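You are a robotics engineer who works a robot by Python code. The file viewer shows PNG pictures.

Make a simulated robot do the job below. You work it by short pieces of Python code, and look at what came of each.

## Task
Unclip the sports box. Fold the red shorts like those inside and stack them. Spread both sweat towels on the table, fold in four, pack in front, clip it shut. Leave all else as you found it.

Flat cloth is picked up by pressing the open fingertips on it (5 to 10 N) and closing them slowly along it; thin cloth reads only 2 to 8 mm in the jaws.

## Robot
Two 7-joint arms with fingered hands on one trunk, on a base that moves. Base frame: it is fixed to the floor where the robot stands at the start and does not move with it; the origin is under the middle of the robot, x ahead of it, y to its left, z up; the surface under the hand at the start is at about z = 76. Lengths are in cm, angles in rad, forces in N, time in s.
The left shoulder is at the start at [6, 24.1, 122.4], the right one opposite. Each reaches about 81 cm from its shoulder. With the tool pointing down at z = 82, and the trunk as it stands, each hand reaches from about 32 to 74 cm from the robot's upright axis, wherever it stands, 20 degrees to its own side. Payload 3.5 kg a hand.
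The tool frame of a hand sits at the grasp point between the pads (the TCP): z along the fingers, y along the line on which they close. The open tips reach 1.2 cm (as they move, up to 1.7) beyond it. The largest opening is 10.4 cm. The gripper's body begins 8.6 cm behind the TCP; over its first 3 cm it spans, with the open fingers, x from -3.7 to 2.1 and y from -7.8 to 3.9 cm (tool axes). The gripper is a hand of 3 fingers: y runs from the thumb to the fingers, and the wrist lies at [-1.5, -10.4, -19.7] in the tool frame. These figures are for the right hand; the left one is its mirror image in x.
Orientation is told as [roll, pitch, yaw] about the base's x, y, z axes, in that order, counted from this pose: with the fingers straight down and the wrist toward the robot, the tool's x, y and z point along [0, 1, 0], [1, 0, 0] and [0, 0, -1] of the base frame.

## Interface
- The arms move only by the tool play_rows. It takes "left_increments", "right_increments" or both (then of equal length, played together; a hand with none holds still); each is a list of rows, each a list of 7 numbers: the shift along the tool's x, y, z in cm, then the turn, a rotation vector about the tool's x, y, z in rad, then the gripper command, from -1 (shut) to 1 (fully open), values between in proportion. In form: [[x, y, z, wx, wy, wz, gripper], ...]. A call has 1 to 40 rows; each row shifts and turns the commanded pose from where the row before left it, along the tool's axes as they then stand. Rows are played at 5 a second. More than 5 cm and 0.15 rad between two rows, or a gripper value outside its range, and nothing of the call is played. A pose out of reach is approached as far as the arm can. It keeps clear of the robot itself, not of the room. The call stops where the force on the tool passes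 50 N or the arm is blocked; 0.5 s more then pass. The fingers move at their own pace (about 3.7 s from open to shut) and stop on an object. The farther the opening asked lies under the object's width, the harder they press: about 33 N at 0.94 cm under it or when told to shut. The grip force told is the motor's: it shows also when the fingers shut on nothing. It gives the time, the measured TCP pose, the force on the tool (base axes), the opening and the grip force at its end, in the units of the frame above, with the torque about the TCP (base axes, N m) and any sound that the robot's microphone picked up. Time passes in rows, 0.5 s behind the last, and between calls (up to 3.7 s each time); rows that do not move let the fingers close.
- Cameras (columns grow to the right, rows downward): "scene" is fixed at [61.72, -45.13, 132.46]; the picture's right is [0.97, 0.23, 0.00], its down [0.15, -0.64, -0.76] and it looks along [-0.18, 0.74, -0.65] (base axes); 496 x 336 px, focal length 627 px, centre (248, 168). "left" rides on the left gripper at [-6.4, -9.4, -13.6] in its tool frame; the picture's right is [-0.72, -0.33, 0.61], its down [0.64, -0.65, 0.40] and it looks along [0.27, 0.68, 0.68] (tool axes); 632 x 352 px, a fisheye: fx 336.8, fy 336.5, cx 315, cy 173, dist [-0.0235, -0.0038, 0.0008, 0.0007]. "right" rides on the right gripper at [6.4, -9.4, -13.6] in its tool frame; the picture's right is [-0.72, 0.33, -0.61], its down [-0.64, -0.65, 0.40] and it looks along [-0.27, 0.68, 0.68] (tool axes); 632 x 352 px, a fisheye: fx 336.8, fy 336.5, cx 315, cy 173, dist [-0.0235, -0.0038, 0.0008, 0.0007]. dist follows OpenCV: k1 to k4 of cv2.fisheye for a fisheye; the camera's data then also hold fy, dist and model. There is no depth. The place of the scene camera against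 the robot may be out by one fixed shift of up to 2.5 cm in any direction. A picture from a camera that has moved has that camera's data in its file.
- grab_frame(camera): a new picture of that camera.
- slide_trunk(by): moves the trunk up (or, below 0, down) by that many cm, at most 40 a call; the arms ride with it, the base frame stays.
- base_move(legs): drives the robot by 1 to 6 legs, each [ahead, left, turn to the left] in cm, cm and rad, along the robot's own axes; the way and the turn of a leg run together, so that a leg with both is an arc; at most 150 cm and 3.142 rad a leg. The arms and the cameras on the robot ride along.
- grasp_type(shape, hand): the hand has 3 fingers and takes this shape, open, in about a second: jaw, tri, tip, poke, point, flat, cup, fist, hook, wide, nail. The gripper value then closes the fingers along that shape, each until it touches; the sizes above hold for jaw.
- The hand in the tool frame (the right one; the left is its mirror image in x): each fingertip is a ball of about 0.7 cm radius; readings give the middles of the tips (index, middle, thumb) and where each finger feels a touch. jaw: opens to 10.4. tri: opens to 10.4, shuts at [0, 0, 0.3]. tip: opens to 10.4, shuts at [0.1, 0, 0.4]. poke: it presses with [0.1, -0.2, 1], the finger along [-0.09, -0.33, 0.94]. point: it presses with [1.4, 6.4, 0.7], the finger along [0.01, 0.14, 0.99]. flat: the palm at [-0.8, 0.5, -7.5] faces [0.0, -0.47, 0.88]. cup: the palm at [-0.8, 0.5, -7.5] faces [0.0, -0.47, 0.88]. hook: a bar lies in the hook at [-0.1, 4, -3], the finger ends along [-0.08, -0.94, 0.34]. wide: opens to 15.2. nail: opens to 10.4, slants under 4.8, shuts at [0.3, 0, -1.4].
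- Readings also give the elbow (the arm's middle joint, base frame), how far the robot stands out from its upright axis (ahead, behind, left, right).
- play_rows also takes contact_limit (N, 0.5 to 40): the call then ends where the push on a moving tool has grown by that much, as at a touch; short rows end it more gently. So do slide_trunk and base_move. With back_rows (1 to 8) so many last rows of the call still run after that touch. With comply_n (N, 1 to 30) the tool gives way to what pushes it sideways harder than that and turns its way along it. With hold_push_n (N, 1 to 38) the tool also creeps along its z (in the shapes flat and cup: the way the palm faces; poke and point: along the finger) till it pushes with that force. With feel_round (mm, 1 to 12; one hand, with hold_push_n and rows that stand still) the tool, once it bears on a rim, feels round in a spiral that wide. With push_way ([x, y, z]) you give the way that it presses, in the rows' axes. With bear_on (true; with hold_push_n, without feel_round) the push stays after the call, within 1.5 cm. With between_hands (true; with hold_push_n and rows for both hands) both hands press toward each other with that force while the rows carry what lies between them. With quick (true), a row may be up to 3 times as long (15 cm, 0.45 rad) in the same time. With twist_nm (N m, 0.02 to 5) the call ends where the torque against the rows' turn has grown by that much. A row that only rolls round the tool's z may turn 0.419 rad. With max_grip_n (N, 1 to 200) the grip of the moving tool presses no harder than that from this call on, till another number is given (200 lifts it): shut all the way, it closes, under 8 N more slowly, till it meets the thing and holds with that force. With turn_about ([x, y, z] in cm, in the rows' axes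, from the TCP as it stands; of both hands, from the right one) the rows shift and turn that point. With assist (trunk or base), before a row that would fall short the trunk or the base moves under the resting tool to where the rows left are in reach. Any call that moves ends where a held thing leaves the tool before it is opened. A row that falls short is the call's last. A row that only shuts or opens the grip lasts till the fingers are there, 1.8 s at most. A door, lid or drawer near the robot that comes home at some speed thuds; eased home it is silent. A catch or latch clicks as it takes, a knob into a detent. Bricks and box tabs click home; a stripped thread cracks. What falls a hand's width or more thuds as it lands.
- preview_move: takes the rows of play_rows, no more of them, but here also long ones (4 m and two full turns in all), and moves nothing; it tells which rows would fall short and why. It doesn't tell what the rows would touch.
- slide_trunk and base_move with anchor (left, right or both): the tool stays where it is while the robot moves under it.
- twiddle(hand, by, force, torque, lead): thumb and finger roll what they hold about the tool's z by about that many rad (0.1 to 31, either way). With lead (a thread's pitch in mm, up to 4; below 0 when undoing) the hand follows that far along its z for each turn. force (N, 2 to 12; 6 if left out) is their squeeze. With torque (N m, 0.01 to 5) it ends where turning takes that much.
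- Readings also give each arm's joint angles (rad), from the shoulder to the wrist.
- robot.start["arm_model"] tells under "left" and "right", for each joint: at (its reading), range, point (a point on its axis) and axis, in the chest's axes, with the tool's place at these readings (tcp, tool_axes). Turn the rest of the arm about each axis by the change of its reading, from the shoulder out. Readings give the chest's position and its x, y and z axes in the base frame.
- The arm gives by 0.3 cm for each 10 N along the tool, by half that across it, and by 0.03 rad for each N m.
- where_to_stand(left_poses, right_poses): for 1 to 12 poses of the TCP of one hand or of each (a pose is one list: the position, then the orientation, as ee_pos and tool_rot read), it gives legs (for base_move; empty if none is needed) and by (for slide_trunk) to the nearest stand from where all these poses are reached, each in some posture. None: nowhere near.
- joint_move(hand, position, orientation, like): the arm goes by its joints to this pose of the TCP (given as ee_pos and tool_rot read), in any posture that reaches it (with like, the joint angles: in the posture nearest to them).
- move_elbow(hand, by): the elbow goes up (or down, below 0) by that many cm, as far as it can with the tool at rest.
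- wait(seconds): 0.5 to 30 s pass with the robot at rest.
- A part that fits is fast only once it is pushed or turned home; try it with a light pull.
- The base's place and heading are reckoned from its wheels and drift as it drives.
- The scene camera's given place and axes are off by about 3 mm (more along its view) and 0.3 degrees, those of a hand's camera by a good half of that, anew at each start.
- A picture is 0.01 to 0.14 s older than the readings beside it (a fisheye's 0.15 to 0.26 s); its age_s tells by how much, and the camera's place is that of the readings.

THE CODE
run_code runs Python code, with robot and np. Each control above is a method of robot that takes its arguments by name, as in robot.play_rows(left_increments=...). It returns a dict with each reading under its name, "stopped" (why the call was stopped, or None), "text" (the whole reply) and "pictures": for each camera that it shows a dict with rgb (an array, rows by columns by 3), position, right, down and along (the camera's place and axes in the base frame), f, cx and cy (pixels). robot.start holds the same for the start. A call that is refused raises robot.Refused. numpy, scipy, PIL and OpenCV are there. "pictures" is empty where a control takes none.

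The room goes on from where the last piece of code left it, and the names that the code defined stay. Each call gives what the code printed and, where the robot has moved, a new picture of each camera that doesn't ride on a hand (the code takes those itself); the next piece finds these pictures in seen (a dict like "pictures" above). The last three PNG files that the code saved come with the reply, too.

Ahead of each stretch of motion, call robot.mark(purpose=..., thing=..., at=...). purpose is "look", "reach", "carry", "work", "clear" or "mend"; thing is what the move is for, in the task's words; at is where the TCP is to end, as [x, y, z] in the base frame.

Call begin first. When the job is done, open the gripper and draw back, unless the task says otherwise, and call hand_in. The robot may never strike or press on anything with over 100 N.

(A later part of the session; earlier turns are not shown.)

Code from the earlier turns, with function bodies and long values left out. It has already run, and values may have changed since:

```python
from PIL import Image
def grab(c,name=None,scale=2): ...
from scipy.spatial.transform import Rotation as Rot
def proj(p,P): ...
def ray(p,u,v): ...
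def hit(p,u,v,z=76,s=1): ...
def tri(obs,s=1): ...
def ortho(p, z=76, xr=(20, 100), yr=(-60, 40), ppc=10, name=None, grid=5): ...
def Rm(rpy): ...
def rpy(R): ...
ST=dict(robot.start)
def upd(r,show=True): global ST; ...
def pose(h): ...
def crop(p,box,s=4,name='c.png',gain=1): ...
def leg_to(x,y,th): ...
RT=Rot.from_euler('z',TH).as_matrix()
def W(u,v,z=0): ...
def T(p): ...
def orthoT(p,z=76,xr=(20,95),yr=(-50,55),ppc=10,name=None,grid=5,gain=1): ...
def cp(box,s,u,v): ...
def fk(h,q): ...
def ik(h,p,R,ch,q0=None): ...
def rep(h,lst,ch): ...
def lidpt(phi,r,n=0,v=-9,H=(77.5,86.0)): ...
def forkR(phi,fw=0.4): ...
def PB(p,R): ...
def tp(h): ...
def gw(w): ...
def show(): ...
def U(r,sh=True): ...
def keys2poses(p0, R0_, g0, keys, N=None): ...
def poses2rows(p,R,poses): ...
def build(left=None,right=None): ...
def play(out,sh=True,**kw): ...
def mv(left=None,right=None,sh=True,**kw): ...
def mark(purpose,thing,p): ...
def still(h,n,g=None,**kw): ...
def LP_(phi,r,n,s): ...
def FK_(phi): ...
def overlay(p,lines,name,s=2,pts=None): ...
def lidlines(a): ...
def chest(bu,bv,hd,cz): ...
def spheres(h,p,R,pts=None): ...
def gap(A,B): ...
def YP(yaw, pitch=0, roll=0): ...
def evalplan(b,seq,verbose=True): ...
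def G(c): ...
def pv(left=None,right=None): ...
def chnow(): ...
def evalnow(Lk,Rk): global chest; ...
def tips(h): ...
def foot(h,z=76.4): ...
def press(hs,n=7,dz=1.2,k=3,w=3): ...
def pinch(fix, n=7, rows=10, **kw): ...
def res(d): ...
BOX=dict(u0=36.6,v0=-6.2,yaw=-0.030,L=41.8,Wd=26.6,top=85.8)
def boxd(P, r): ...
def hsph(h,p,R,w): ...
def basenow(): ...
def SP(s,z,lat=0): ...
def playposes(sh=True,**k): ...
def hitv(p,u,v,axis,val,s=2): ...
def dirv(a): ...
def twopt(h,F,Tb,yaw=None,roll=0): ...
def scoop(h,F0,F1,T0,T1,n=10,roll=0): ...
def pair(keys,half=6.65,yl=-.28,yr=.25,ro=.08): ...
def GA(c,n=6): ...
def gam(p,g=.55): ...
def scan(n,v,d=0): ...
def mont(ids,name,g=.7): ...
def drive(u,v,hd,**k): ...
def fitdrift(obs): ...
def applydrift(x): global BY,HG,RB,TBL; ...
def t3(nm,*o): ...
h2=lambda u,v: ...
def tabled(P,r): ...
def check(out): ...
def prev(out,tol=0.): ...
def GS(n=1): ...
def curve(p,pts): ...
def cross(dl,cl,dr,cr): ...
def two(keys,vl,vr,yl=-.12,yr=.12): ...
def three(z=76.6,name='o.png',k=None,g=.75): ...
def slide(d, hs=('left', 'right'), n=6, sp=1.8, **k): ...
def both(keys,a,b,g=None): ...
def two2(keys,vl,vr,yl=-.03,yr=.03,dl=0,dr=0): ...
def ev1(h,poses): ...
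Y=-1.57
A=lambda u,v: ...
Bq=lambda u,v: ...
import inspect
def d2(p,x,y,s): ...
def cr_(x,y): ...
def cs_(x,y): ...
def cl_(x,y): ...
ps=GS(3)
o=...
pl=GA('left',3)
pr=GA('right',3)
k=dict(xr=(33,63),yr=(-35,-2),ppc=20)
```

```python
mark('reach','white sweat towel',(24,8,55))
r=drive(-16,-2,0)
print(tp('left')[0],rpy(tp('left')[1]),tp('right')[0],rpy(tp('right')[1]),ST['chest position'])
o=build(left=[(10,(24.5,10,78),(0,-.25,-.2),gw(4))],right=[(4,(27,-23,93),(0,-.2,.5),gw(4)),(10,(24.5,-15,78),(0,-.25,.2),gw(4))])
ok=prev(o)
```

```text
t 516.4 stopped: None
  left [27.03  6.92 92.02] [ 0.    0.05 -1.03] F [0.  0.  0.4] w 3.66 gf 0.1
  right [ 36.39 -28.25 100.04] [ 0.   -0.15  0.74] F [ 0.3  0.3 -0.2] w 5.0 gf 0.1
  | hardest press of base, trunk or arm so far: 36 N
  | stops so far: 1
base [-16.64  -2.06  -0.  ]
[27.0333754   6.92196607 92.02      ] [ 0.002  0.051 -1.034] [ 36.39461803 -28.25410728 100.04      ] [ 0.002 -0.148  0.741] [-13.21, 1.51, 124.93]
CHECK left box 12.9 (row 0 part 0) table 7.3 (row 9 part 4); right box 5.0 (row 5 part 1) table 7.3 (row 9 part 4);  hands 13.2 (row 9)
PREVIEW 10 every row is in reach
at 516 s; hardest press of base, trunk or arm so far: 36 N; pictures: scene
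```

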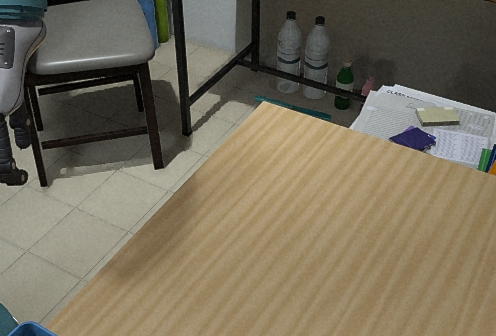

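```python
r=play(o)
r=U(robot.slide_trunk(by=-22))
print(chnow()[0])
pl=GA('left',5);pr=GA('right',5)
Image.fromarray(np.vstack([gam(pl,.7)['rgb'],gam(pr,.7)['rgb']])).resize((1264,1408),Image.LANCZOS).save('h.png')
k=dict(xr=(30,75),yr=(-25,20),ppc=15)
Image.fromarray(np.hstack([orthoT(gam(pl,.7),45,**k),orthoT(gam(pr,.7),45,**k)])).save('o.png')
```

```text
t 519.5 stopped: None
  left [24.64  9.96 78.05] [ 0.   -0.25 -0.2 ] F [-0.4 -0.8  0.4] w 3.96 gf 0.1
  right [ 24.49 -14.97  77.97] [ 0.   -0.25  0.2 ] F [ 0.9 -0.2  0.1] w 4.0 gf 0.1
  | left joints allow a turn about the tool's z of: [1.571, -1.396]
  | right joints allow a turn about the tool's z of: [2.094, -5.76]
  | hardest press of base, trunk or arm so far: 36 N
  | stops so far: 1
t 522.7 stopped: None
  left [24.61  9.99 56.07] [-0.   -0.25 -0.2 ] F [-0.8  0.2  0.6] w 3.96 gf 0.1
  right [ 24.5  -15.01  56.01] [ 0.   -0.25  0.2 ] F [ 0.6  0.3 -0.2] w 4.0 gf 0.1
  | hardest press of base, trunk or arm so far: 36 N
  | stops so far: 1
[ -5.34272889  -2.28870007 102.98      ]
at 523 s; hardest press of base, trunk or arm so far: 36 N; pictures: scene, h.png, o.png
```

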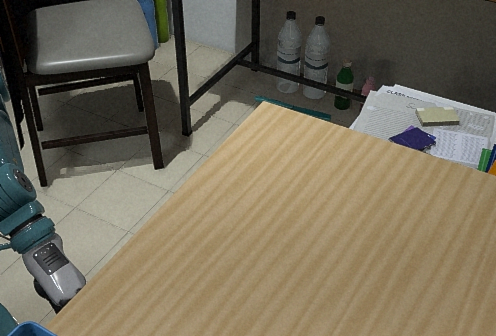

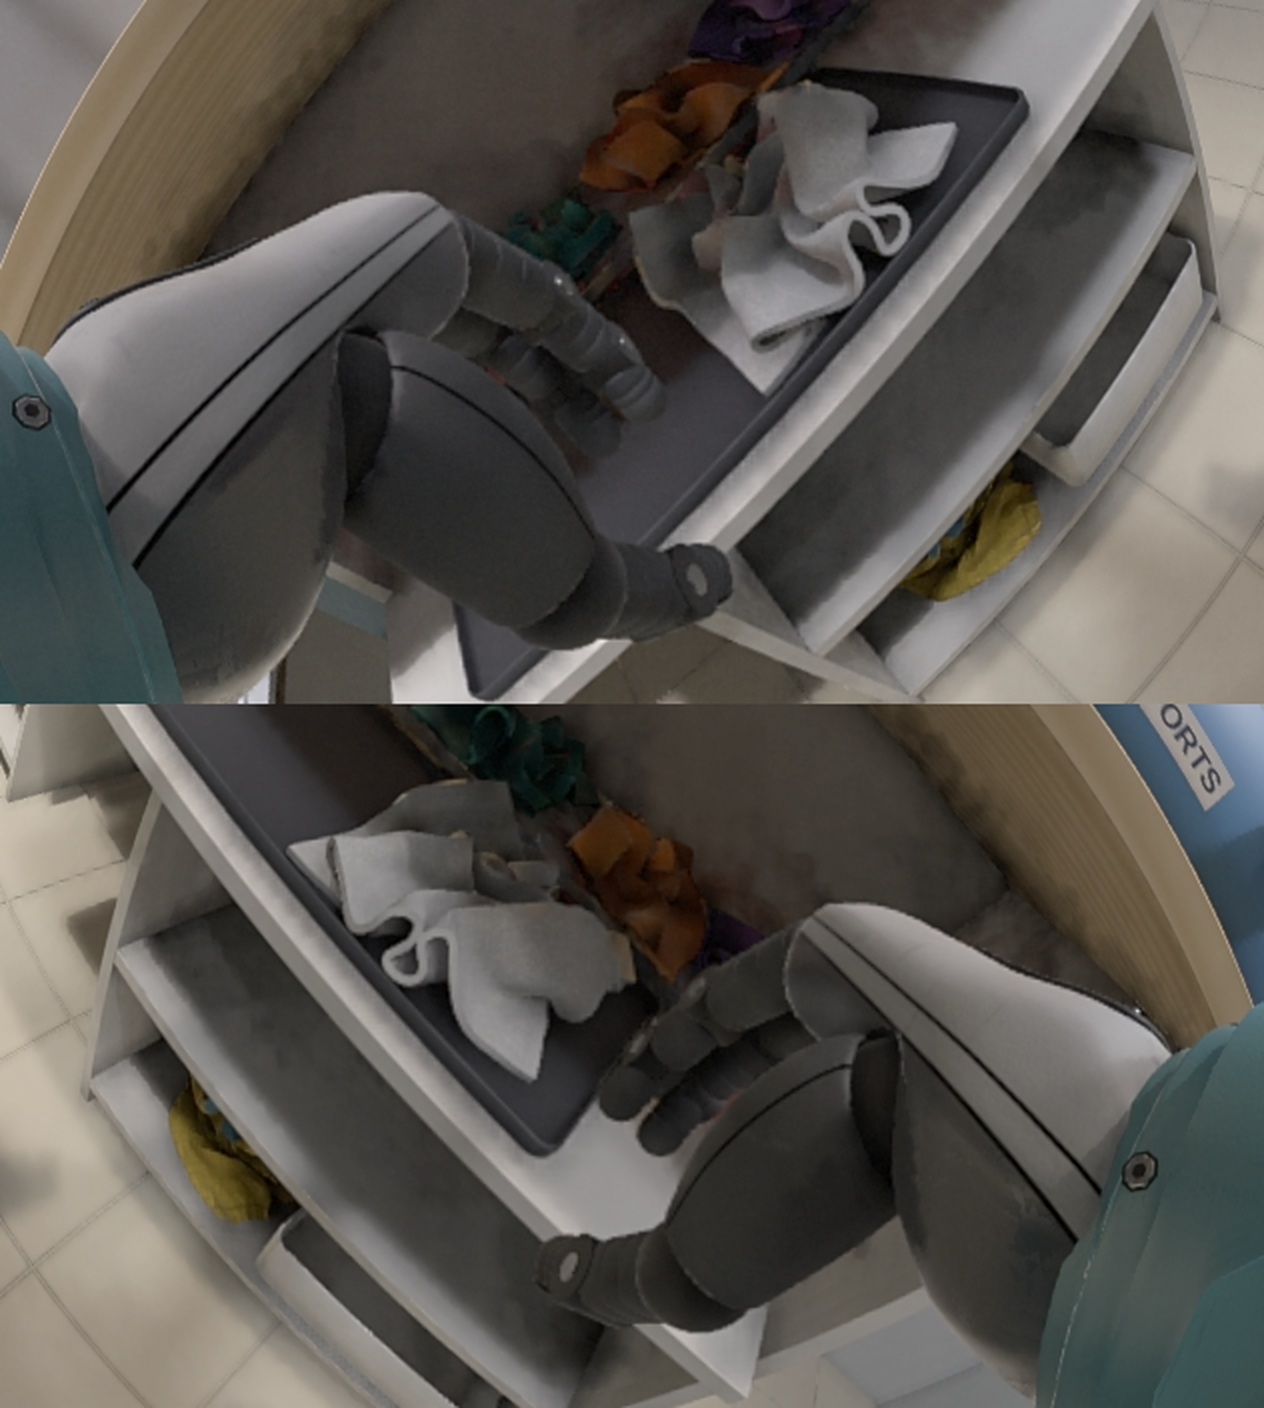

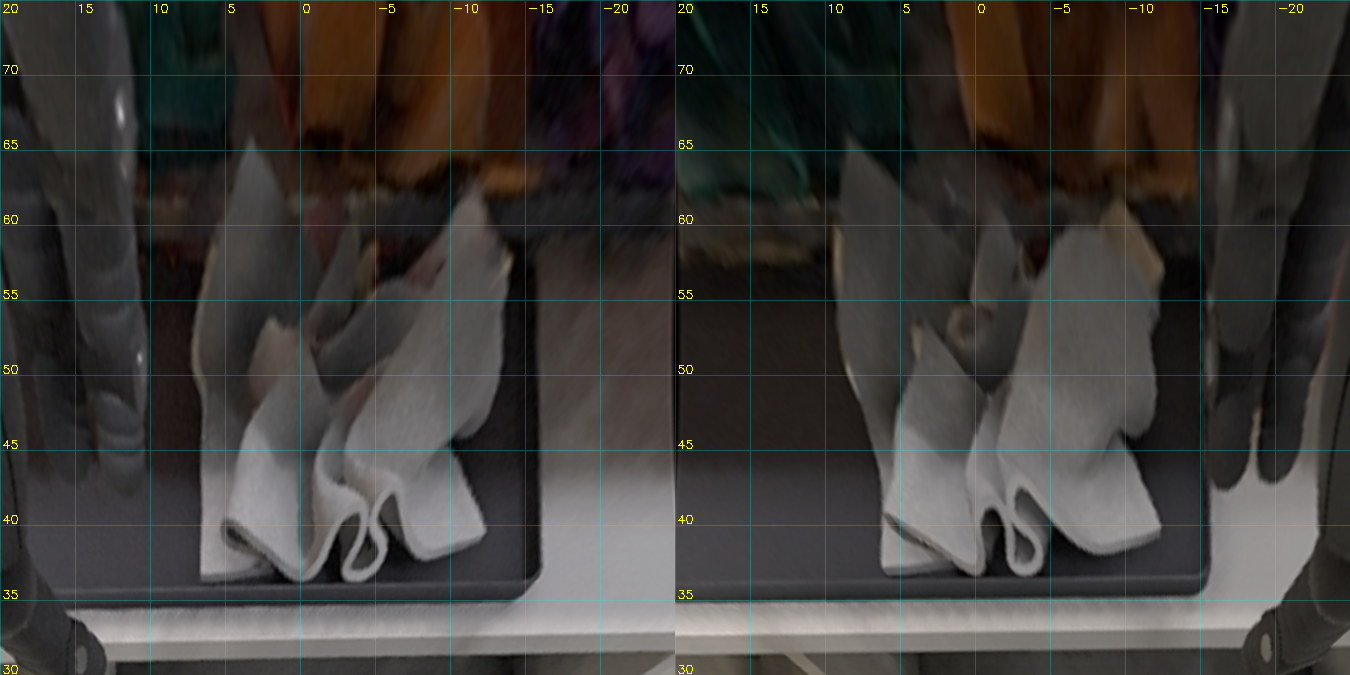

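```python
pl=GA('left',10);pr=GA('right',10)
Image.fromarray(gam(pl,.7)['rgb'][30:220,300:520]).resize((1320,1140),Image.BICUBIC).save('h.png')
Image.fromarray(gam(pr,.7)['rgb'][30:230,120:340]).resize((1320,1200),Image.BICUBIC).save('s.png')
```

```text
at 523 s; hardest press of base, trunk or arm so far: 36 N; pictures: h.png, s.png
```

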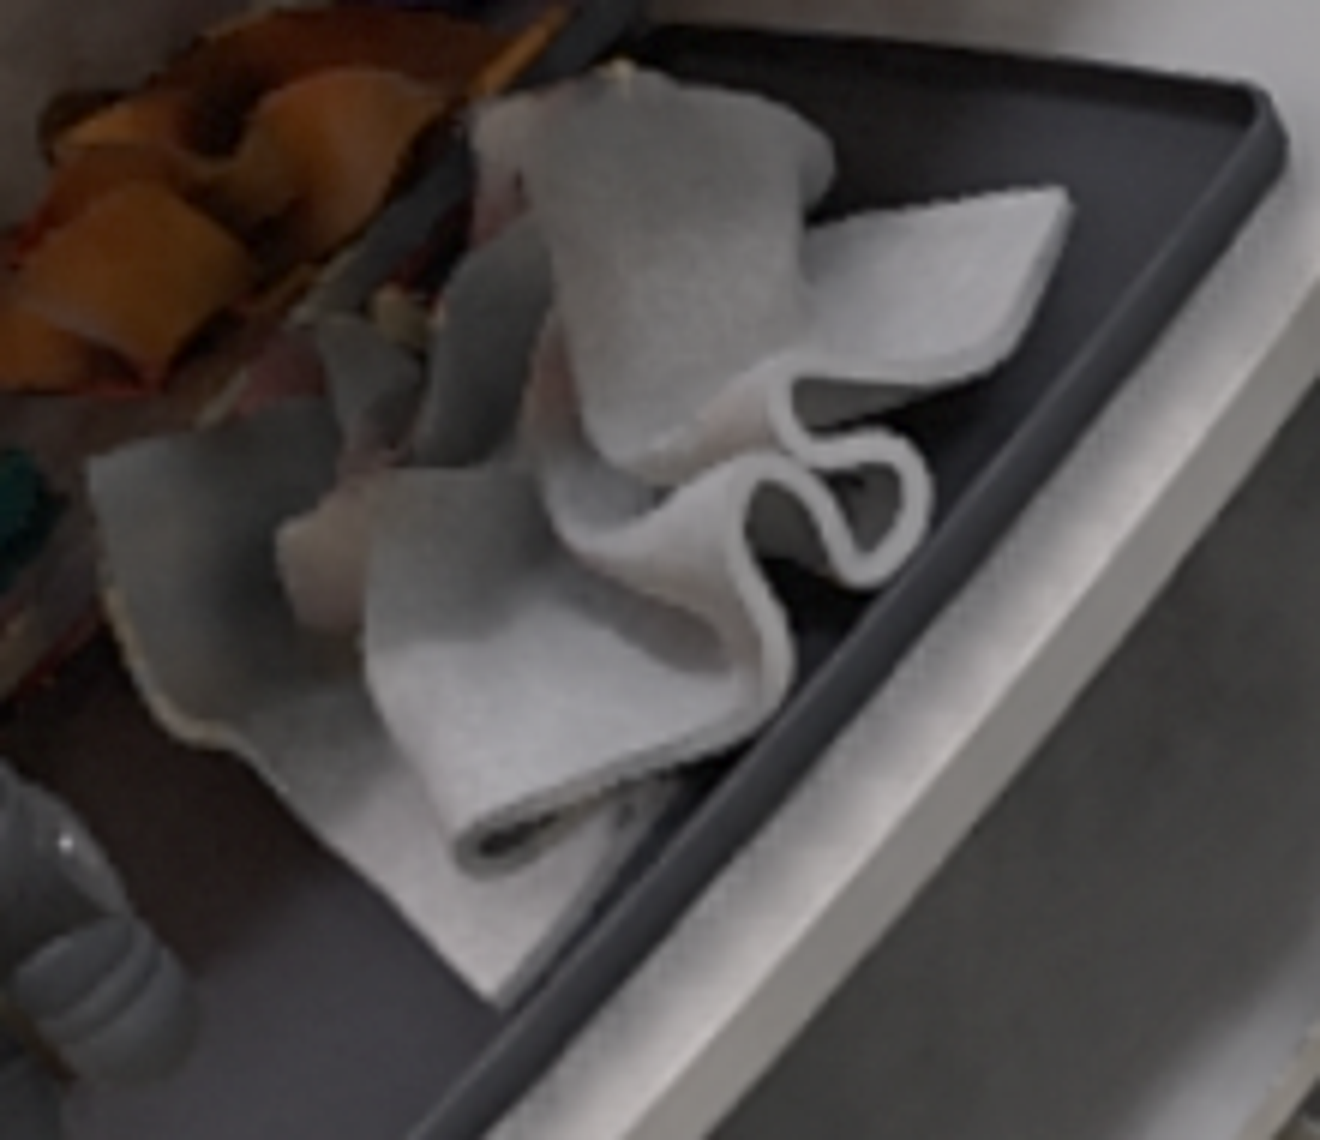

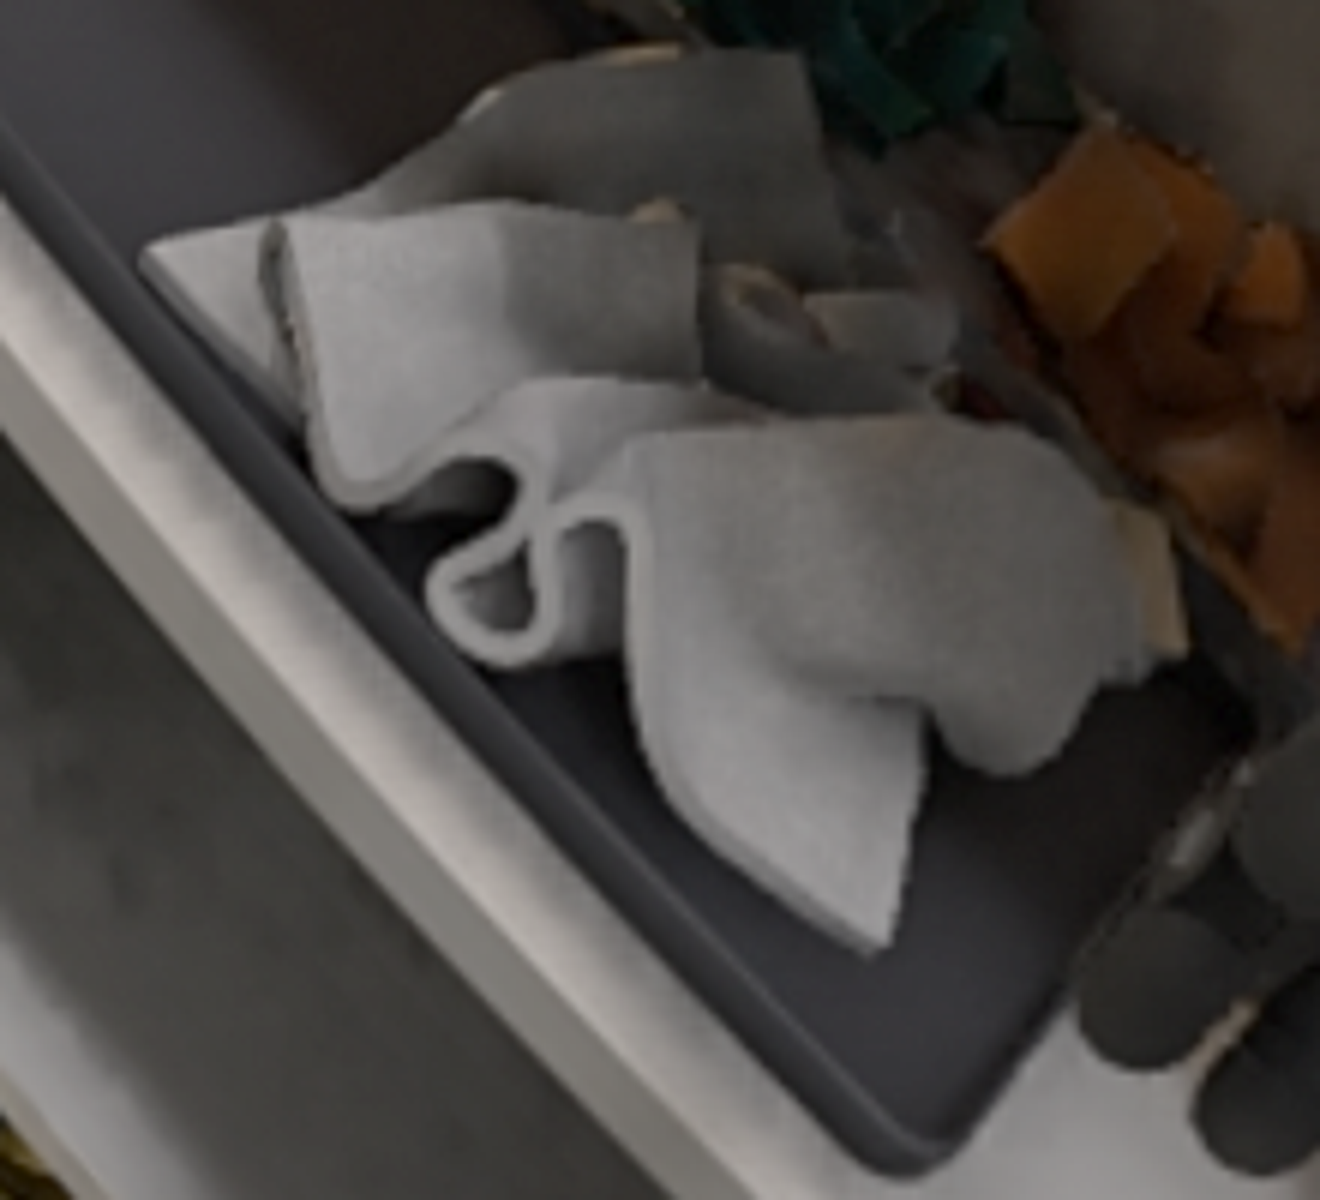

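```python
cl_=lambda x,y:(pl,300+(x+.5)/6-.5,30+(y+.5)/6-.5)
cr_=lambda x,y:(pr,120+(x+.5)/6-.5,30+(y+.5)/6-.5)
t3('L corner top',cl_(492,997),cr_(147,247))
t3('R corner top',cl_(1060,190),cr_(889,940))
t3('R corner bottom',cl_(1073,207),cr_(874,955))
t3('Z tip',cl_(458,848),cr_(277,220))
t3('Z ridge mid',cl_(366,655),cr_(497,203))
t3('Z ridge back',cl_(378,470),cr_(700,225))
t3('back-left corner',cl_(88,460),cr_(800,55))
t3('loop1 top',cl_(750,458),cr_(478,430))
t3('loop2 top',cl_(772,375),cr_(590,492))
t3('loop bottom',cl_(925,545),cr_(460,650))
t3('tray corner',cl_(1262,100),cr_(920,1150))
t3('R bend',cl_(985,340),cr_(690,790))
for z in (44.8,45.2,45.6):
    print(z,'Ledge',[T(hit(*cl_(x,y),z)).round(1)[:2] for x,y in ((492,997),(400,900),(300,815),(240,755))],'Lfront',[T(hit(*cl_(x,y),z)).round(1)[:2] for x,y in ((550,915),(620,810))])
    print(z,'Redge',[T(hit(*cr_(x,y),z)).round(1)[:2] for x,y in ((889,940),(905,850),(925,720))],'Rfront',[T(hit(*cr_(x,y),z)).round(1)[:2] for x,y in ((790,870),(690,790))])
```

```text
L corner top [37.6  6.6 44.4] [0.17, 0.17]
R corner top [ 39.7 -12.4  45.1] [0.13, 0.13]
R corner bottom [ 39.6 -12.4  44.6] [0.14, 0.14]
Z tip [39.   5.1 46.1] [0.16, 0.16]
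Z ridge mid [43.5  3.5 47.2] [0.05, 0.05]
Z ridge back [45.7  0.6 48.7] [0.27, 0.27]
back-left corner [53.3  3.9 50. ] [0.02, 0.02]
loop1 top [35.4 -2.2 49.3] [0.08, 0.08]
loop2 top [36.8 -3.8 49.1] [0.05, 0.05]
loop bottom [35.9 -3.9 45.3] [0.17, 0.17]
tray corner [ 35.8 -15.1  45.7] [0.02, 0.02]
R bend [38.  -8.1 45.5] [0.09, 0.09]
44.8 Ledge [array([36.9,  6.5]), array([40.7,  6.4]), array([45. ,  6.6]), array([48.4,  6.5])] Lfront [array([37.3,  4.9]), array([37.7,  2.7])]
44.8 Redge [array([ 40.3, -12.4]), array([ 42.6, -11.4]), array([46.2, -9.7])] Rfront [array([ 39.5, -10.3]), array([39., -8.])]
45.2 Ledge [array([36.4,  6.5]), array([40.1,  6.4]), array([44.4,  6.6]), array([47.7,  6.5])] Lfront [array([36.8,  4.9]), array([37.3,  2.8])]
45.2 Redge [array([ 39.7, -12.4]), array([ 42. , -11.4]), array([45.6, -9.8])] Rfront [array([ 39. , -10.3]), array([38.5, -8.1])]
45.6 Ledge [array([36. ,  6.5]), array([39.6,  6.4]), array([43.8,  6.6]), array([47. ,  6.5])] Lfront [array([36.3,  4.9]), array([36.8,  2.8])]
45.6 Redge [array([ 39.2, -12.3]), array([ 41.4, -11.4]), array([45. , -9.8])] Rfront [array([ 38.5, -10.3]), array([38. , -8.1])]
at 523 s; hardest press of base, trunk or arm so far: 36 N; pictures: none, as the robot has not moved
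```

```python
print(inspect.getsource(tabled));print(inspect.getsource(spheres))
PL=np.array([40.0,5.25,46.2]);RL_=(0,-.02,-.33)
PR=np.array([41.7,-9.8,46.4]);RR_=(0,-.03,.45)
c=chnow()
for h,p,r in (('left',PL,RL_),('right',PR,RR_)):
    q,e,pts=ik(h,p,Rm(r),c,np.array(ST[h+'_joint angles']));S=spheres(h,p,Rm(r),pts)
    print(h,e,q.round(2),pts[3].round(1),pts[5].round(1),'d',np.linalg.norm(pts[5]-pts[1]).round(1),tabled(*S).round(1), tabled(*hsph(h,p,Rm(r),3)).round(1))
print(ST['left_elbow'],ST['right_elbow'])
o=build(left=[(7,PL+[-1.5,2.6,5],RL_,gw(2.9)),(10,PL+[0,2.2,.6],RL_,gw(2.9))],right=[(7,PR+[-2,-1.2,5],RR_,gw(2.9)),(10,PR+[-.3,-.3,1.4],RR_,gw(2.9))])
ok=prev(o)
```

```text
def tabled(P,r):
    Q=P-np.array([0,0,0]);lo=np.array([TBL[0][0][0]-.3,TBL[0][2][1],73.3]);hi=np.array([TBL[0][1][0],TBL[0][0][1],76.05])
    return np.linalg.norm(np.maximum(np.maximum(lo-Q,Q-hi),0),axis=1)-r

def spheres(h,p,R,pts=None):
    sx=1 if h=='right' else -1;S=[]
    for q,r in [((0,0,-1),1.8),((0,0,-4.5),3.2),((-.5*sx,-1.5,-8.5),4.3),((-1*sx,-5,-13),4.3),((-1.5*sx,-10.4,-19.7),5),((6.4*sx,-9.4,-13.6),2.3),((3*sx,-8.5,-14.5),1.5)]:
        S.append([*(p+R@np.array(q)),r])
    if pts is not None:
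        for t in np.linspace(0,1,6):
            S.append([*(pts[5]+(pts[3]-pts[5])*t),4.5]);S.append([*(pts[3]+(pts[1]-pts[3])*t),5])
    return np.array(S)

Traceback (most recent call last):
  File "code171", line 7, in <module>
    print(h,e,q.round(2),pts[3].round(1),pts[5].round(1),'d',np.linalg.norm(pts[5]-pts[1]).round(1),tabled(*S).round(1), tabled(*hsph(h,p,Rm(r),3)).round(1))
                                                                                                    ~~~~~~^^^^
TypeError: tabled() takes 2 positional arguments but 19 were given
at 523 s; hardest press of base, trunk or arm so far: 36 N; pictures: none, as the robot has not moved
```

```python
for h,p,r in (('left',PL,RL_),('right',PR,RR_)):
    q,e,pts=ik(h,p,Rm(r),c,np.array(ST[h+'_joint angles']));S=spheres(h,p,Rm(r),pts)
    print(h,e,q.round(2),pts[3].round(1),pts[5].round(1),'d',np.linalg.norm(pts[5]-pts[1]).round(1),tabled(S[:,:3],S[:,3]).round(1), tabled(*hsph(h,p,Rm(r),3)).round(1))
print(ST['left_elbow'],ST['right_elbow'])
o=build(left=[(7,PL+[-1.5,2.6,5],RL_,gw(2.9)),(10,PL+[0,2.2,.6],RL_,gw(2.9))],right=[(7,PR+[-2,-1.2,5],RR_,gw(2.9)),(10,PR+[-.3,-.3,1.4],RR_,gw(2.9))])
ok=prev(o)
p,R=tp('left');P=p.copy();RRr=R.copy()
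for row in o['left']:
    P=P+RRr@np.array(row[:3]);RRr=RRr@Rot.from_rotvec(row[3:6]).as_matrix();print(P.round(1),(P+RRr@np.array([1.5,-10.4,-19.7])).round(1))
```

```text
left 0.002584671809757341 [ 0.58  0.11 -0.61  1.21  0.05 -0.73  0.31] [ 6.9 23.3 73.9] [30.2 10.2 65.7] d 51.0 [24.3 19.4 14.3  9.9  3.2 12.2 11.6  3.7 21.6  5.4 23.8  8.8 27.  12.9
 30.9 17.4 35.4 22.1 40.2] [26.7 26.7 26.7 23.2 23.2 23.3 19.8 19.8 19.5 14.8 14.5 10.9  8.7  3.2
 12.  11.5]
right 0.004506608460193926 [ 0.82  0.26 -1.03  1.11  0.29 -0.61  0.47] [ 12.2 -31.7  77. ] [ 32.4 -16.   65.8] d 52.3 [24.1 19.2 14.1  9.8  2.6 11.7 11.2  3.1 16.3  2.8 20.1  5.1 24.7  8.7
 29.7 12.7 35.  16.8 40.4] [26.4 26.4 26.5 23.  23.  23.1 19.6 19.6 19.3 14.6 14.3 10.7  8.6  2.6
 11.5 11.1]
[-3.6, 32.7, 74.9] [-17.7, -38.4, 76.5]
CHECK left box 15.2 (row 5 part 11) table 0.4 (row 6 part 13); right box 4.2 (row 6 part 13) table -1.1 (row 6 part 13);  hands 9.3 (row 9)
PREVIEW 10 every row is in reach
[27.5  9.6 55.8] [14.2 14.2 73.1]
[30.1  9.2 55.3] [17.8 14.  73.3]
[32.5  8.9 54.7] [21.  13.7 73.2]
[34.5  8.6 54. ] [23.8 13.4 72.9]
[36.2  8.3 53.1] [26.  13.2 72.4]
[37.6  8.  52.2] [27.7 13.  71.6]
[38.5  7.8 51.2] [28.8 12.8 70.7]
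[39.2  7.7 50. ] [29.5 12.6 69.5]
[39.8  7.6 48.5] [30.  12.5 68. ]
[40.   7.4 46.8] [30.3 12.4 66.3]
at 523 s; hardest press of base, trunk or arm so far: 36 N; pictures: scene
```

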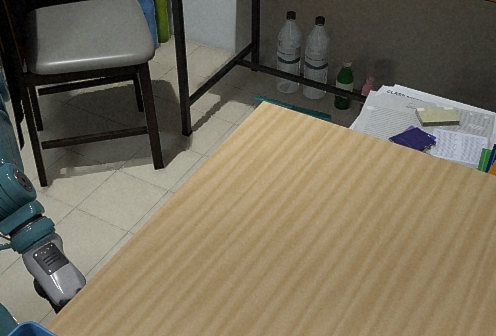

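```python
Wp=np.array([47.75,21.72,77.9])+Rm([0,-.21,-1.56])@np.array([1.5,-10.4,-19.7]);print(proj(ps,RT@Wp))
PL=np.array([40.0,5.25,46.2]);RL_=(0,-.03,-.33)
PR=np.array([41.6,-9.9,46.4]);RR_=(0,-.07,.33)
o=build(left=[(6,PL+[-2.5,3.0,4.6],(0,-.27,-.3),gw(2.9)),(10,PL+[0,2.2,.6],RL_,gw(2.9))],right=[(6,PR+[-3,-1.8,4.6],(0,-.32,.28),gw(2.9)),(10,PR+[-.3,-.4,1.0],RR_,gw(2.9))])
ok=prev(o)
for h in o:
    P,RRr=tp(h);q=np.array(ST[h+'_joint angles'])
    for row in o[h]:
        P=P+RRr@np.array(row[:3]);RRr=RRr@Rot.from_rotvec(row[3:6]).as_matrix();q,e,pts=ik(h,P,RRr,c,q);S=spheres(h,P,RRr,pts)
        print(h,P.round(1),pts[5].round(1),pts[3].round(0),tabled(S[:,:3],S[:,3]).min().round(1))
```

```text
[323.23819691  57.44715519]
CHECK left box 16.1 (row 9 part 13) table 2.9 (row 9 part 13); right box 7.2 (row 9 part 13) table 2.5 (row 9 part 13);  hands 8.2 (row 9)
PREVIEW 10 every row is in reach
left [27.6  9.7 55.3] [13.1 14.5 71.7] [-10.  30.  74.] 9.5
left [30.3  9.3 54.4] [15.8 14.5 70.7] [-7. 30. 74.] 8.6
left [32.6  9.  53.5] [18.3 14.4 69.8] [-5. 30. 73.] 7.8
left [34.7  8.8 52.6] [20.4 14.4 68.9] [-3. 29. 73.] 7.1
left [36.3  8.5 51.7] [22.1 14.3 68. ] [-1. 29. 73.] 7.1
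left [37.5  8.2 50.8] [23.3 14.2 67. ] [ 0. 29. 73.] 6.9
left [38.4  8.  49.8] [24.6 14.  66.4] [ 2. 28. 73.] 6.2
left [39.2  7.8 48.9] [26.3 13.6 66.2] [ 3. 28. 73.] 5.0
left [39.8  7.6 47.8] [28.3 13.1 66.2] [ 5. 27. 74.] 3.8
left [40.   7.4 46.8] [30.1 12.5 66.2] [ 7. 27. 74.] 2.9
right [ 27.7 -14.4  55.2] [ 13.  -19.1  71.3] [ -4. -41.  76.] 9.6
right [ 30.7 -13.7  54.4] [ 15.7 -18.8  70.2] [ -2. -40.  75.] 8.7
right [ 33.3 -13.2  53.6] [ 18.2 -18.5  69.2] [ -0. -39.  75.] 7.9
right [ 35.5 -12.6  52.7] [ 20.4 -18.2  68.2] [  1. -38.  75.] 7.3
right [ 37.3 -12.1  51.9] [ 22.2 -17.9  67.3] [  3. -37.  75.] 7.2
right [ 38.6 -11.7  51. ] [ 23.5 -17.6  66.5] [  4. -36.  75.] 7.0
right [ 39.6 -11.3  50.1] [ 24.9 -17.3  65.9] [  5. -35.  75.] 6.3
right [ 40.5 -10.9  49.2] [ 26.7 -16.8  65.9] [  7. -35.  75.] 5.0
right [ 41.1 -10.6  48.3] [ 28.7 -16.2  66.1] [  9. -34.  76.] 3.6
right [ 41.3 -10.3  47.4] [ 30.6 -15.6  66.4] [ 11. -33.  77.] 2.5
at 523 s; hardest press of base, trunk or arm so far: 36 N; pictures: scene
```

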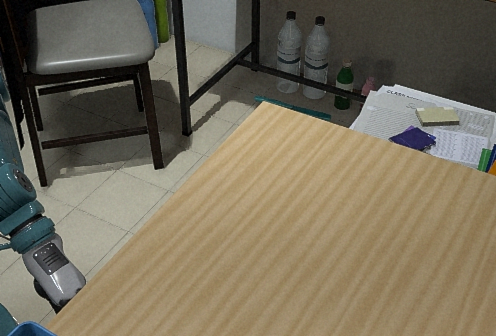

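```python
mark('reach','white sweat towel',PL)
r=play(o)
print(tips('left').round(1),tips('right').round(1))
pl=GA('left',5);pr=GA('right',5)
Image.fromarray(np.vstack([gam(pl,.7)['rgb'],gam(pr,.7)['rgb']])).resize((1264,1408),Image.LANCZOS).save('h.png')
k=dict(xr=(32,55),yr=(-18,12),ppc=22)
Image.fromarray(np.hstack([orthoT(gam(pl,.7),44.8,**k),orthoT(gam(pr,.7),44.8,**k)])).save('o.png')
```

```text
t 525.2 stopped: None
  left [39.96  7.41 46.86] [-0.   -0.03 -0.33] F [0.3 0.2 0.7] w 2.92 gf 0.0
  right [ 41.31 -10.27  47.49] [-0.   -0.07  0.33] F [0.  0.2 0.1] w 2.74 gf 0.0
  | left joints allow a turn about the tool's z of: [1.396, -1.047]
  | right joints allow a turn about the tool's z of: [1.571, -0.524]
  | hardest press of base, trunk or arm so far: 36 N
  | stops so far: 1
[[41.8  6.2 46.5]
 [42.4  7.7 46.5]
 [37.9  8.1 46.4]] [[ 43.3  -8.9  47.2]
 [ 43.8 -10.6  47.3]
 [ 39.1 -10.9  47. ]]
at 525 s; hardest press of base, trunk or arm so far: 36 N; pictures: scene, h.png, o.png
```

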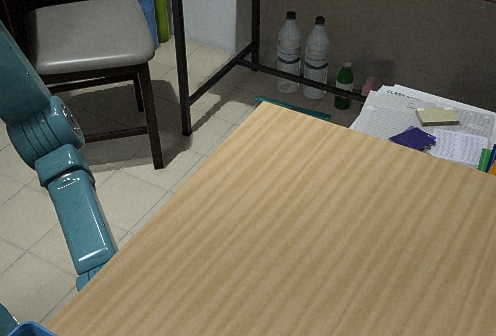

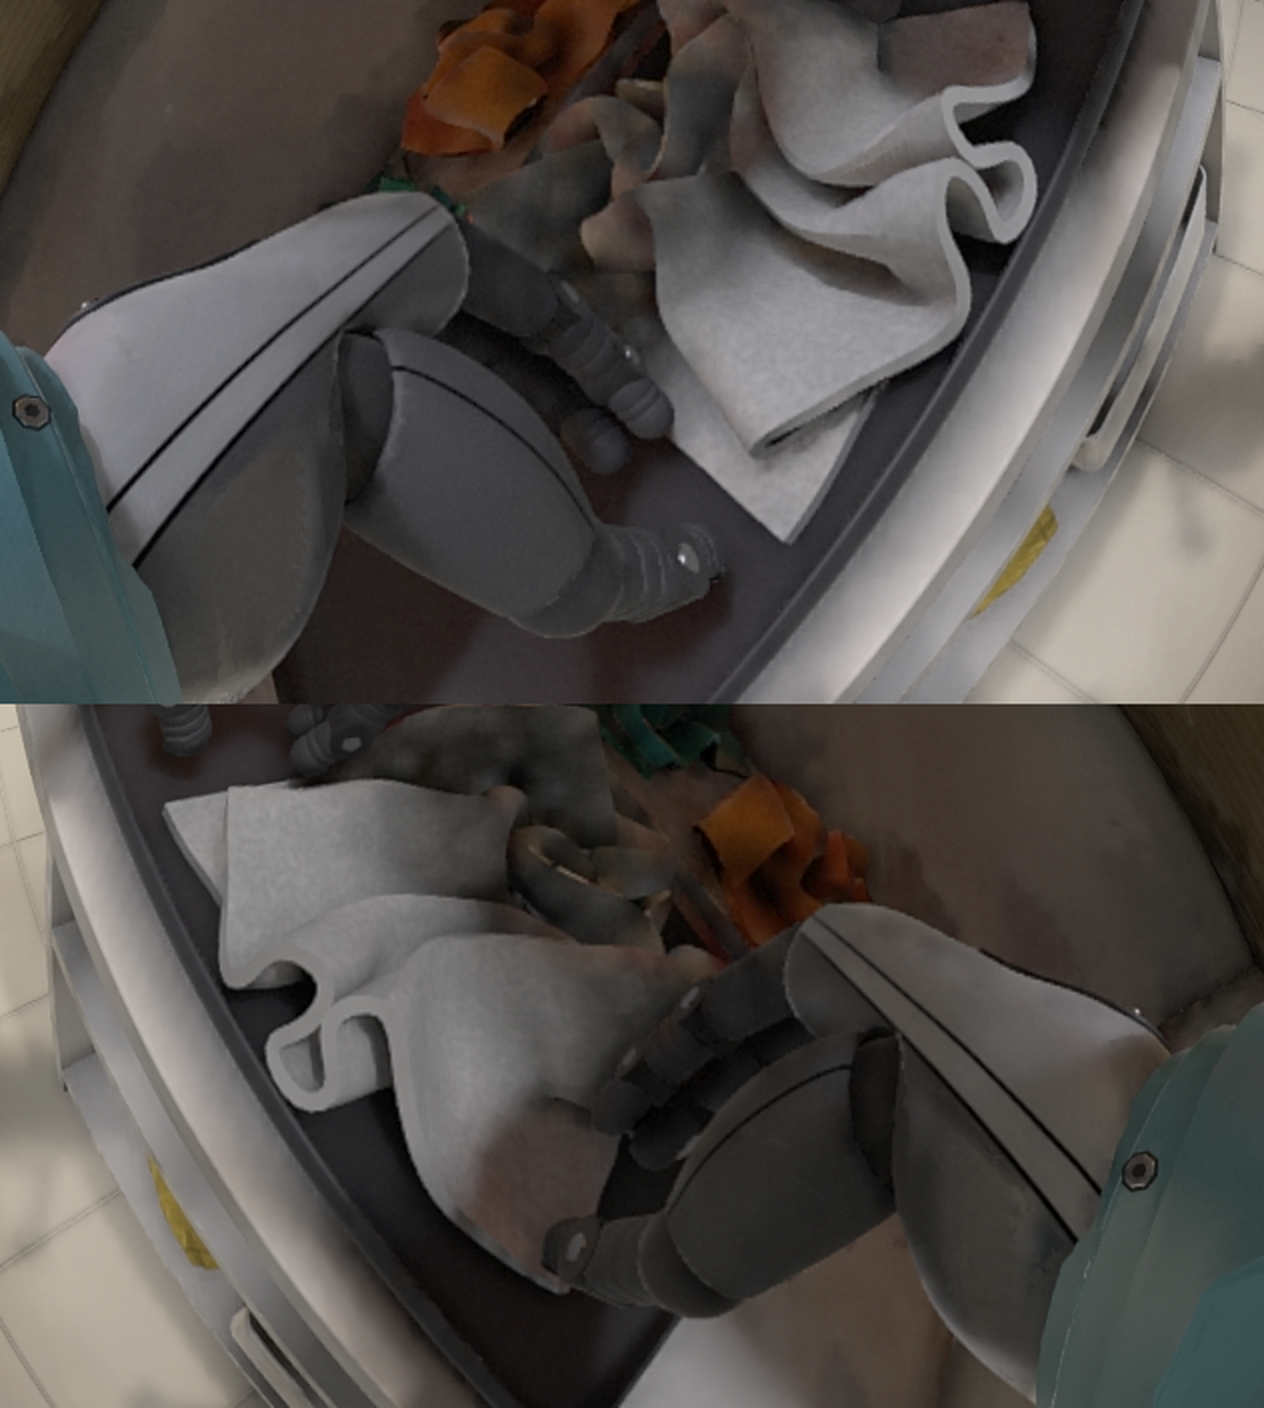

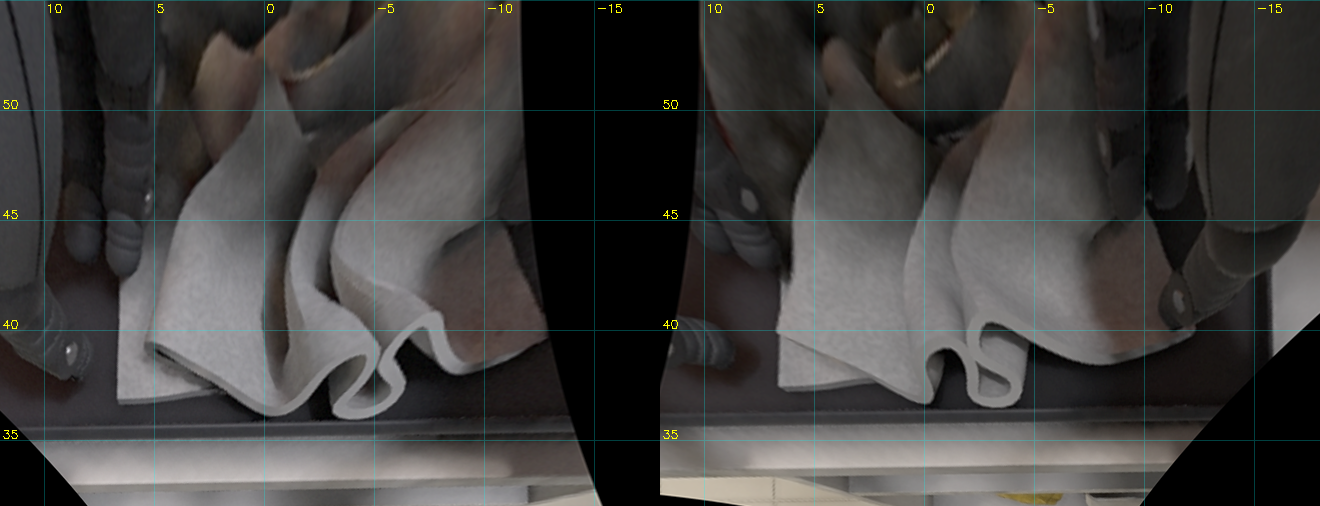

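```python
o=build(left=[(2,(39.8,7.0,46.2),(0,-.01,-.38),gw(2.9)),(6,(39.7,4.95,46.05),(0,0,-.45),gw(2.9))],right=[(6,(41.9,-9.9,46.2),(0,-.03,.33),gw(2.9))])
if prev(o):
    r=play(o)
    r=press(['left','right'],6,dz=.35,k=2,w=3)
print(tips('left').round(1),tips('right').round(1))
pl=GA('left',5);pr=GA('right',5)
Image.fromarray(np.vstack([gam(pl,.7)['rgb'],gam(pr,.7)['rgb']])).resize((1264,1408),Image.LANCZOS).save('h.png')
```

```text
CHECK left box 14.8 (row 5 part 13) table 2.9 (row 5 part 13); right box 7.1 (row 4 part 13) table 2.5 (row 0 part 13);  hands 6.6 (row 5)
PREVIEW 6 every row is in reach
t 526.8 stopped: None
  left [39.77  4.95 45.98] [-0.    0.   -0.44] F [-0.5  0.5  1. ] w 2.92 gf 0.1
  right [41.93 -9.94 46.17] [-0.   -0.04  0.33] F [-0.3  0.2  0.4] w 2.74 gf 0.0
  | left joints allow a turn about the tool's z of: [1.047, -1.047]
  | right joints allow a turn about the tool's z of: [1.222, -0.349]
  | hardest press of base, trunk or arm so far: 36 N
  | stops so far: 1
t 528.5 stopped: None
  left [39.86  4.89 45.78] [ 0.   -0.01 -0.45] F [-0.6  0.2  6.5] w 2.89 gf 0.1
  right [41.95 -9.83 45.89] [-0.   -0.04  0.33] F [ 0.  -1.1  6.6] w 2.89 gf 0.0
  | left_mean force: [0.07, 0.45, 6.79]
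  | right_mean force: [-0.63, -0.88, 6.82]
  | left joints allow a turn about the tool's z of: [1.047, -1.047]
  | right joints allow a turn about the tool's z of: [1.222, -0.349]
  | hardest press of base, trunk or arm so far: 36 N
  | stops so far: 1
[[41.5  3.4 45.4]
 [42.2  5.  45.4]
 [37.9  5.8 45.4]] [[ 43.8  -8.5  45.5]
 [ 44.3 -10.1  45.5]
 [ 39.8 -10.7  45.5]]
at 528 s; hardest press of base, trunk or arm so far: 36 N; pictures: scene, h.png
```

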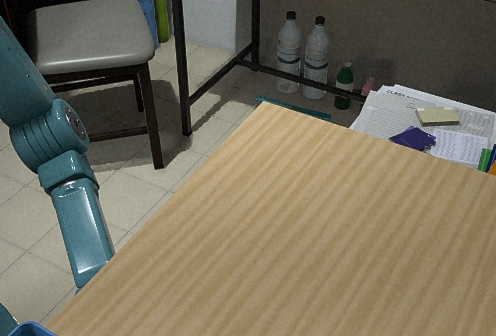

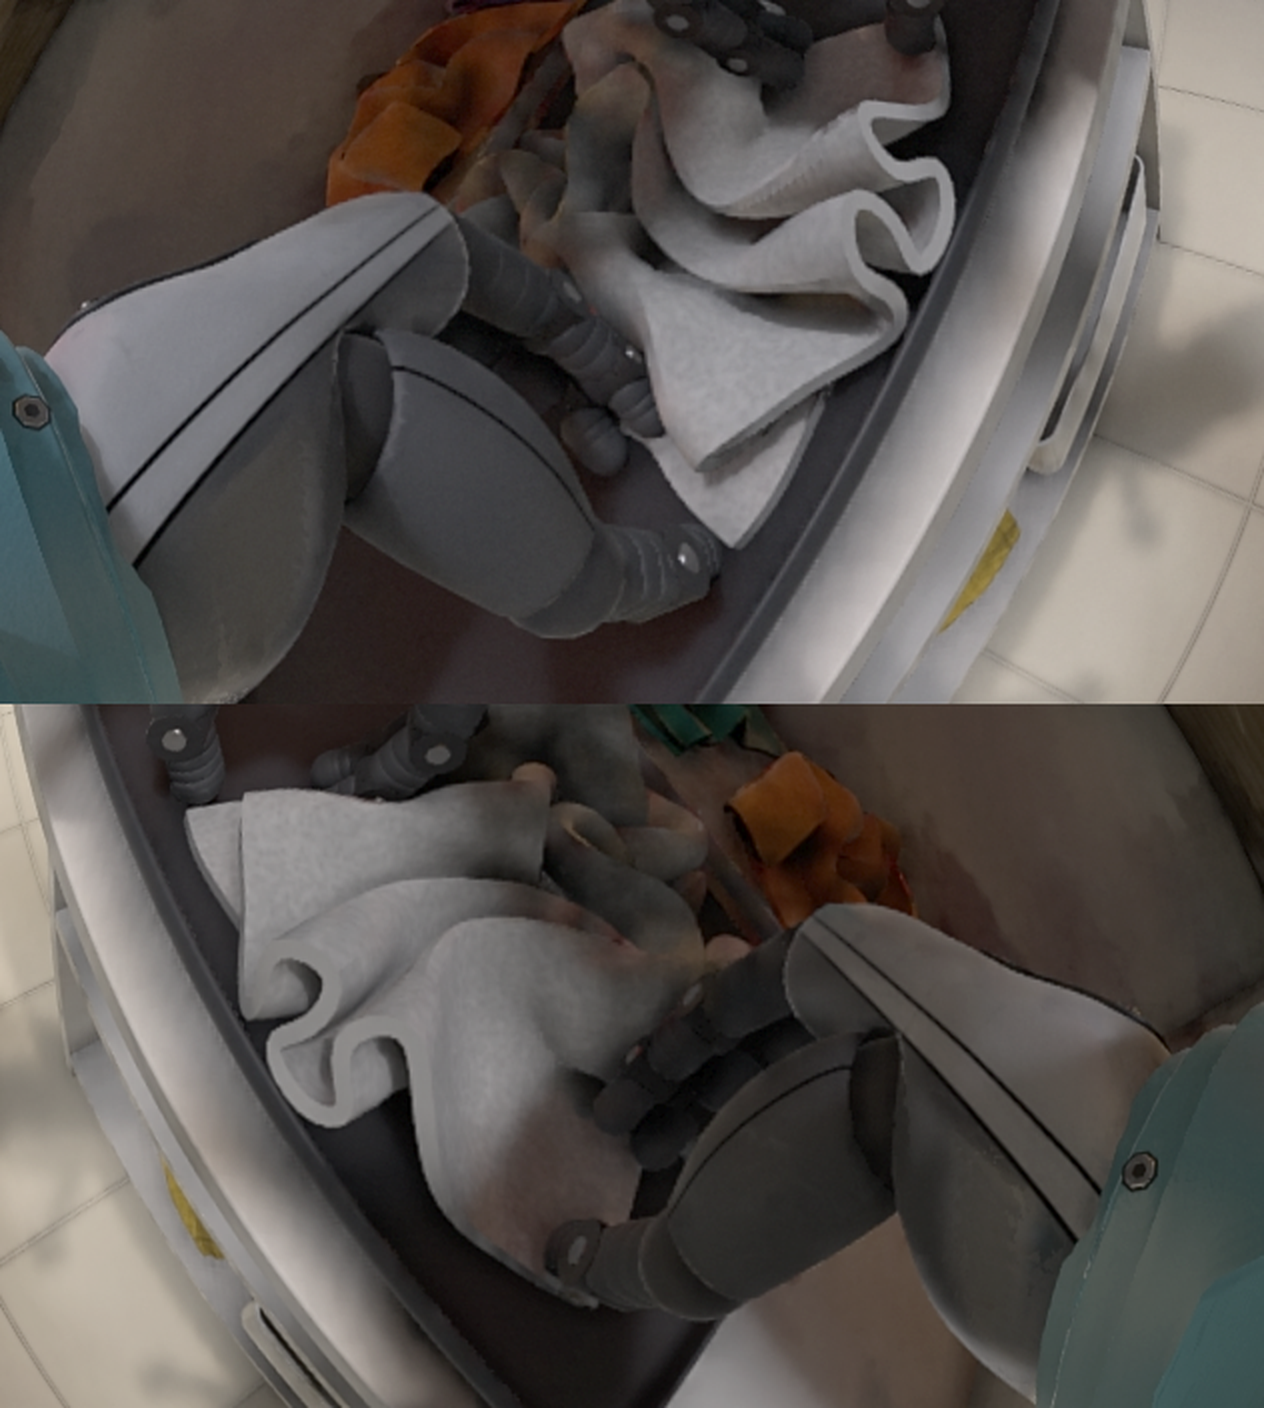

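```python
k=dict(xr=(33,50),yr=(-6,10),ppc=40)
Image.fromarray(np.hstack([orthoT(gam(pl,.7),44.85,**k),orthoT(gam(pr,.7),44.85,**k)])).save('o.png')
t3('corner',d2(pl,731,545,2),d2(pr,187,810-704,2))
t3('Ztip',d2(pl,697,462,2),d2(pr,244,793-704,2))
print(ST.get('left_touch'),ST.get('right_touch'));print(r['text'])
Image.fromarray(gam(pl,.6)['rgb'][140:300,260:440]).resize((1260,1120),Image.BICUBIC).save('h.png')
```

```text
corner [37.8  5.3 44.4] [0.19, 0.19]
Ztip [38.7  3.8 46.3] [0.13, 0.13]
[None, None, [-0.38, -3.56, 1.15]] [[0.79, 0.62, -1.04], [-1.01, 0.09, -0.27], [0.1, -0.19, -0.5]]
clock: 528.5
left_ee_pos: [39.63, -6.47, 45.78]
left_tool_rot: [0.002, -0.007, -0.731]
left_force: [-0.5, 0.4, 6.5]
left_mean force: [0.07, 0.45, 6.79]
left_ft_torque: [0.06, -0.08, 0.08]
left_gripper_width: 2.89
left_gripper_force: 0.1
left_shape: jaw
left_fingertips: [[-0.58, 2.13, 0.44], [1.07, 2.1, 0.43], [0.01, -2.16, 0.35]]
left_joint angles: [0.679, 0.194, -0.801, 1.166, 0.222, -0.681, 0.293]
left_elbow: [16.0, 21.91, 75.0]
right_ee_pos: [37.52, -21.19, 45.89]
right_tool_rot: [-0.002, -0.037, 0.049]
right_force: [-0.3, -1.1, 6.6]
right_mean force: [-0.63, -0.88, 6.82]
right_ft_torque: [-0.01, 0.19, 0.03]
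right_gripper_width: 2.89
right_gripper_force: 0.0
right_shape: jaw
right_fingertips: [[0.67, 2.16, 0.44], [-1.05, 2.15, 0.45], [-0.11, -2.32, 0.3]]
right_joint angles: [0.833, 0.237, -1.075, 1.087, 0.145, -0.634, 0.714]
right_elbow: [3.2, -33.3, 77.0]
left joints allow a turn about the tool's z of: [1.047, -1.047]
right joints allow a turn about the tool's z of: [1.222, -0.349]
trunk travel left (down, up): [-12.3, 63.1]
robot x, y, heading: [-16.6, 2.7, -0.288]
stands out: [65.0, 24.0, 36.0, 36.0]
chest position: [-5.84, -0.68, 102.94]
chest axes: [[0.9117, -0.2703, -0.3094], [0.2843, 0.9587, 0.0], [0.2966, -0.0879, 0.9509]]
hardest press of base, trunk or arm so far: 36 N
stops so far: 1
at 528 s; hardest press of base, trunk or arm so far: 36 N; pictures: o.png, h.png
```

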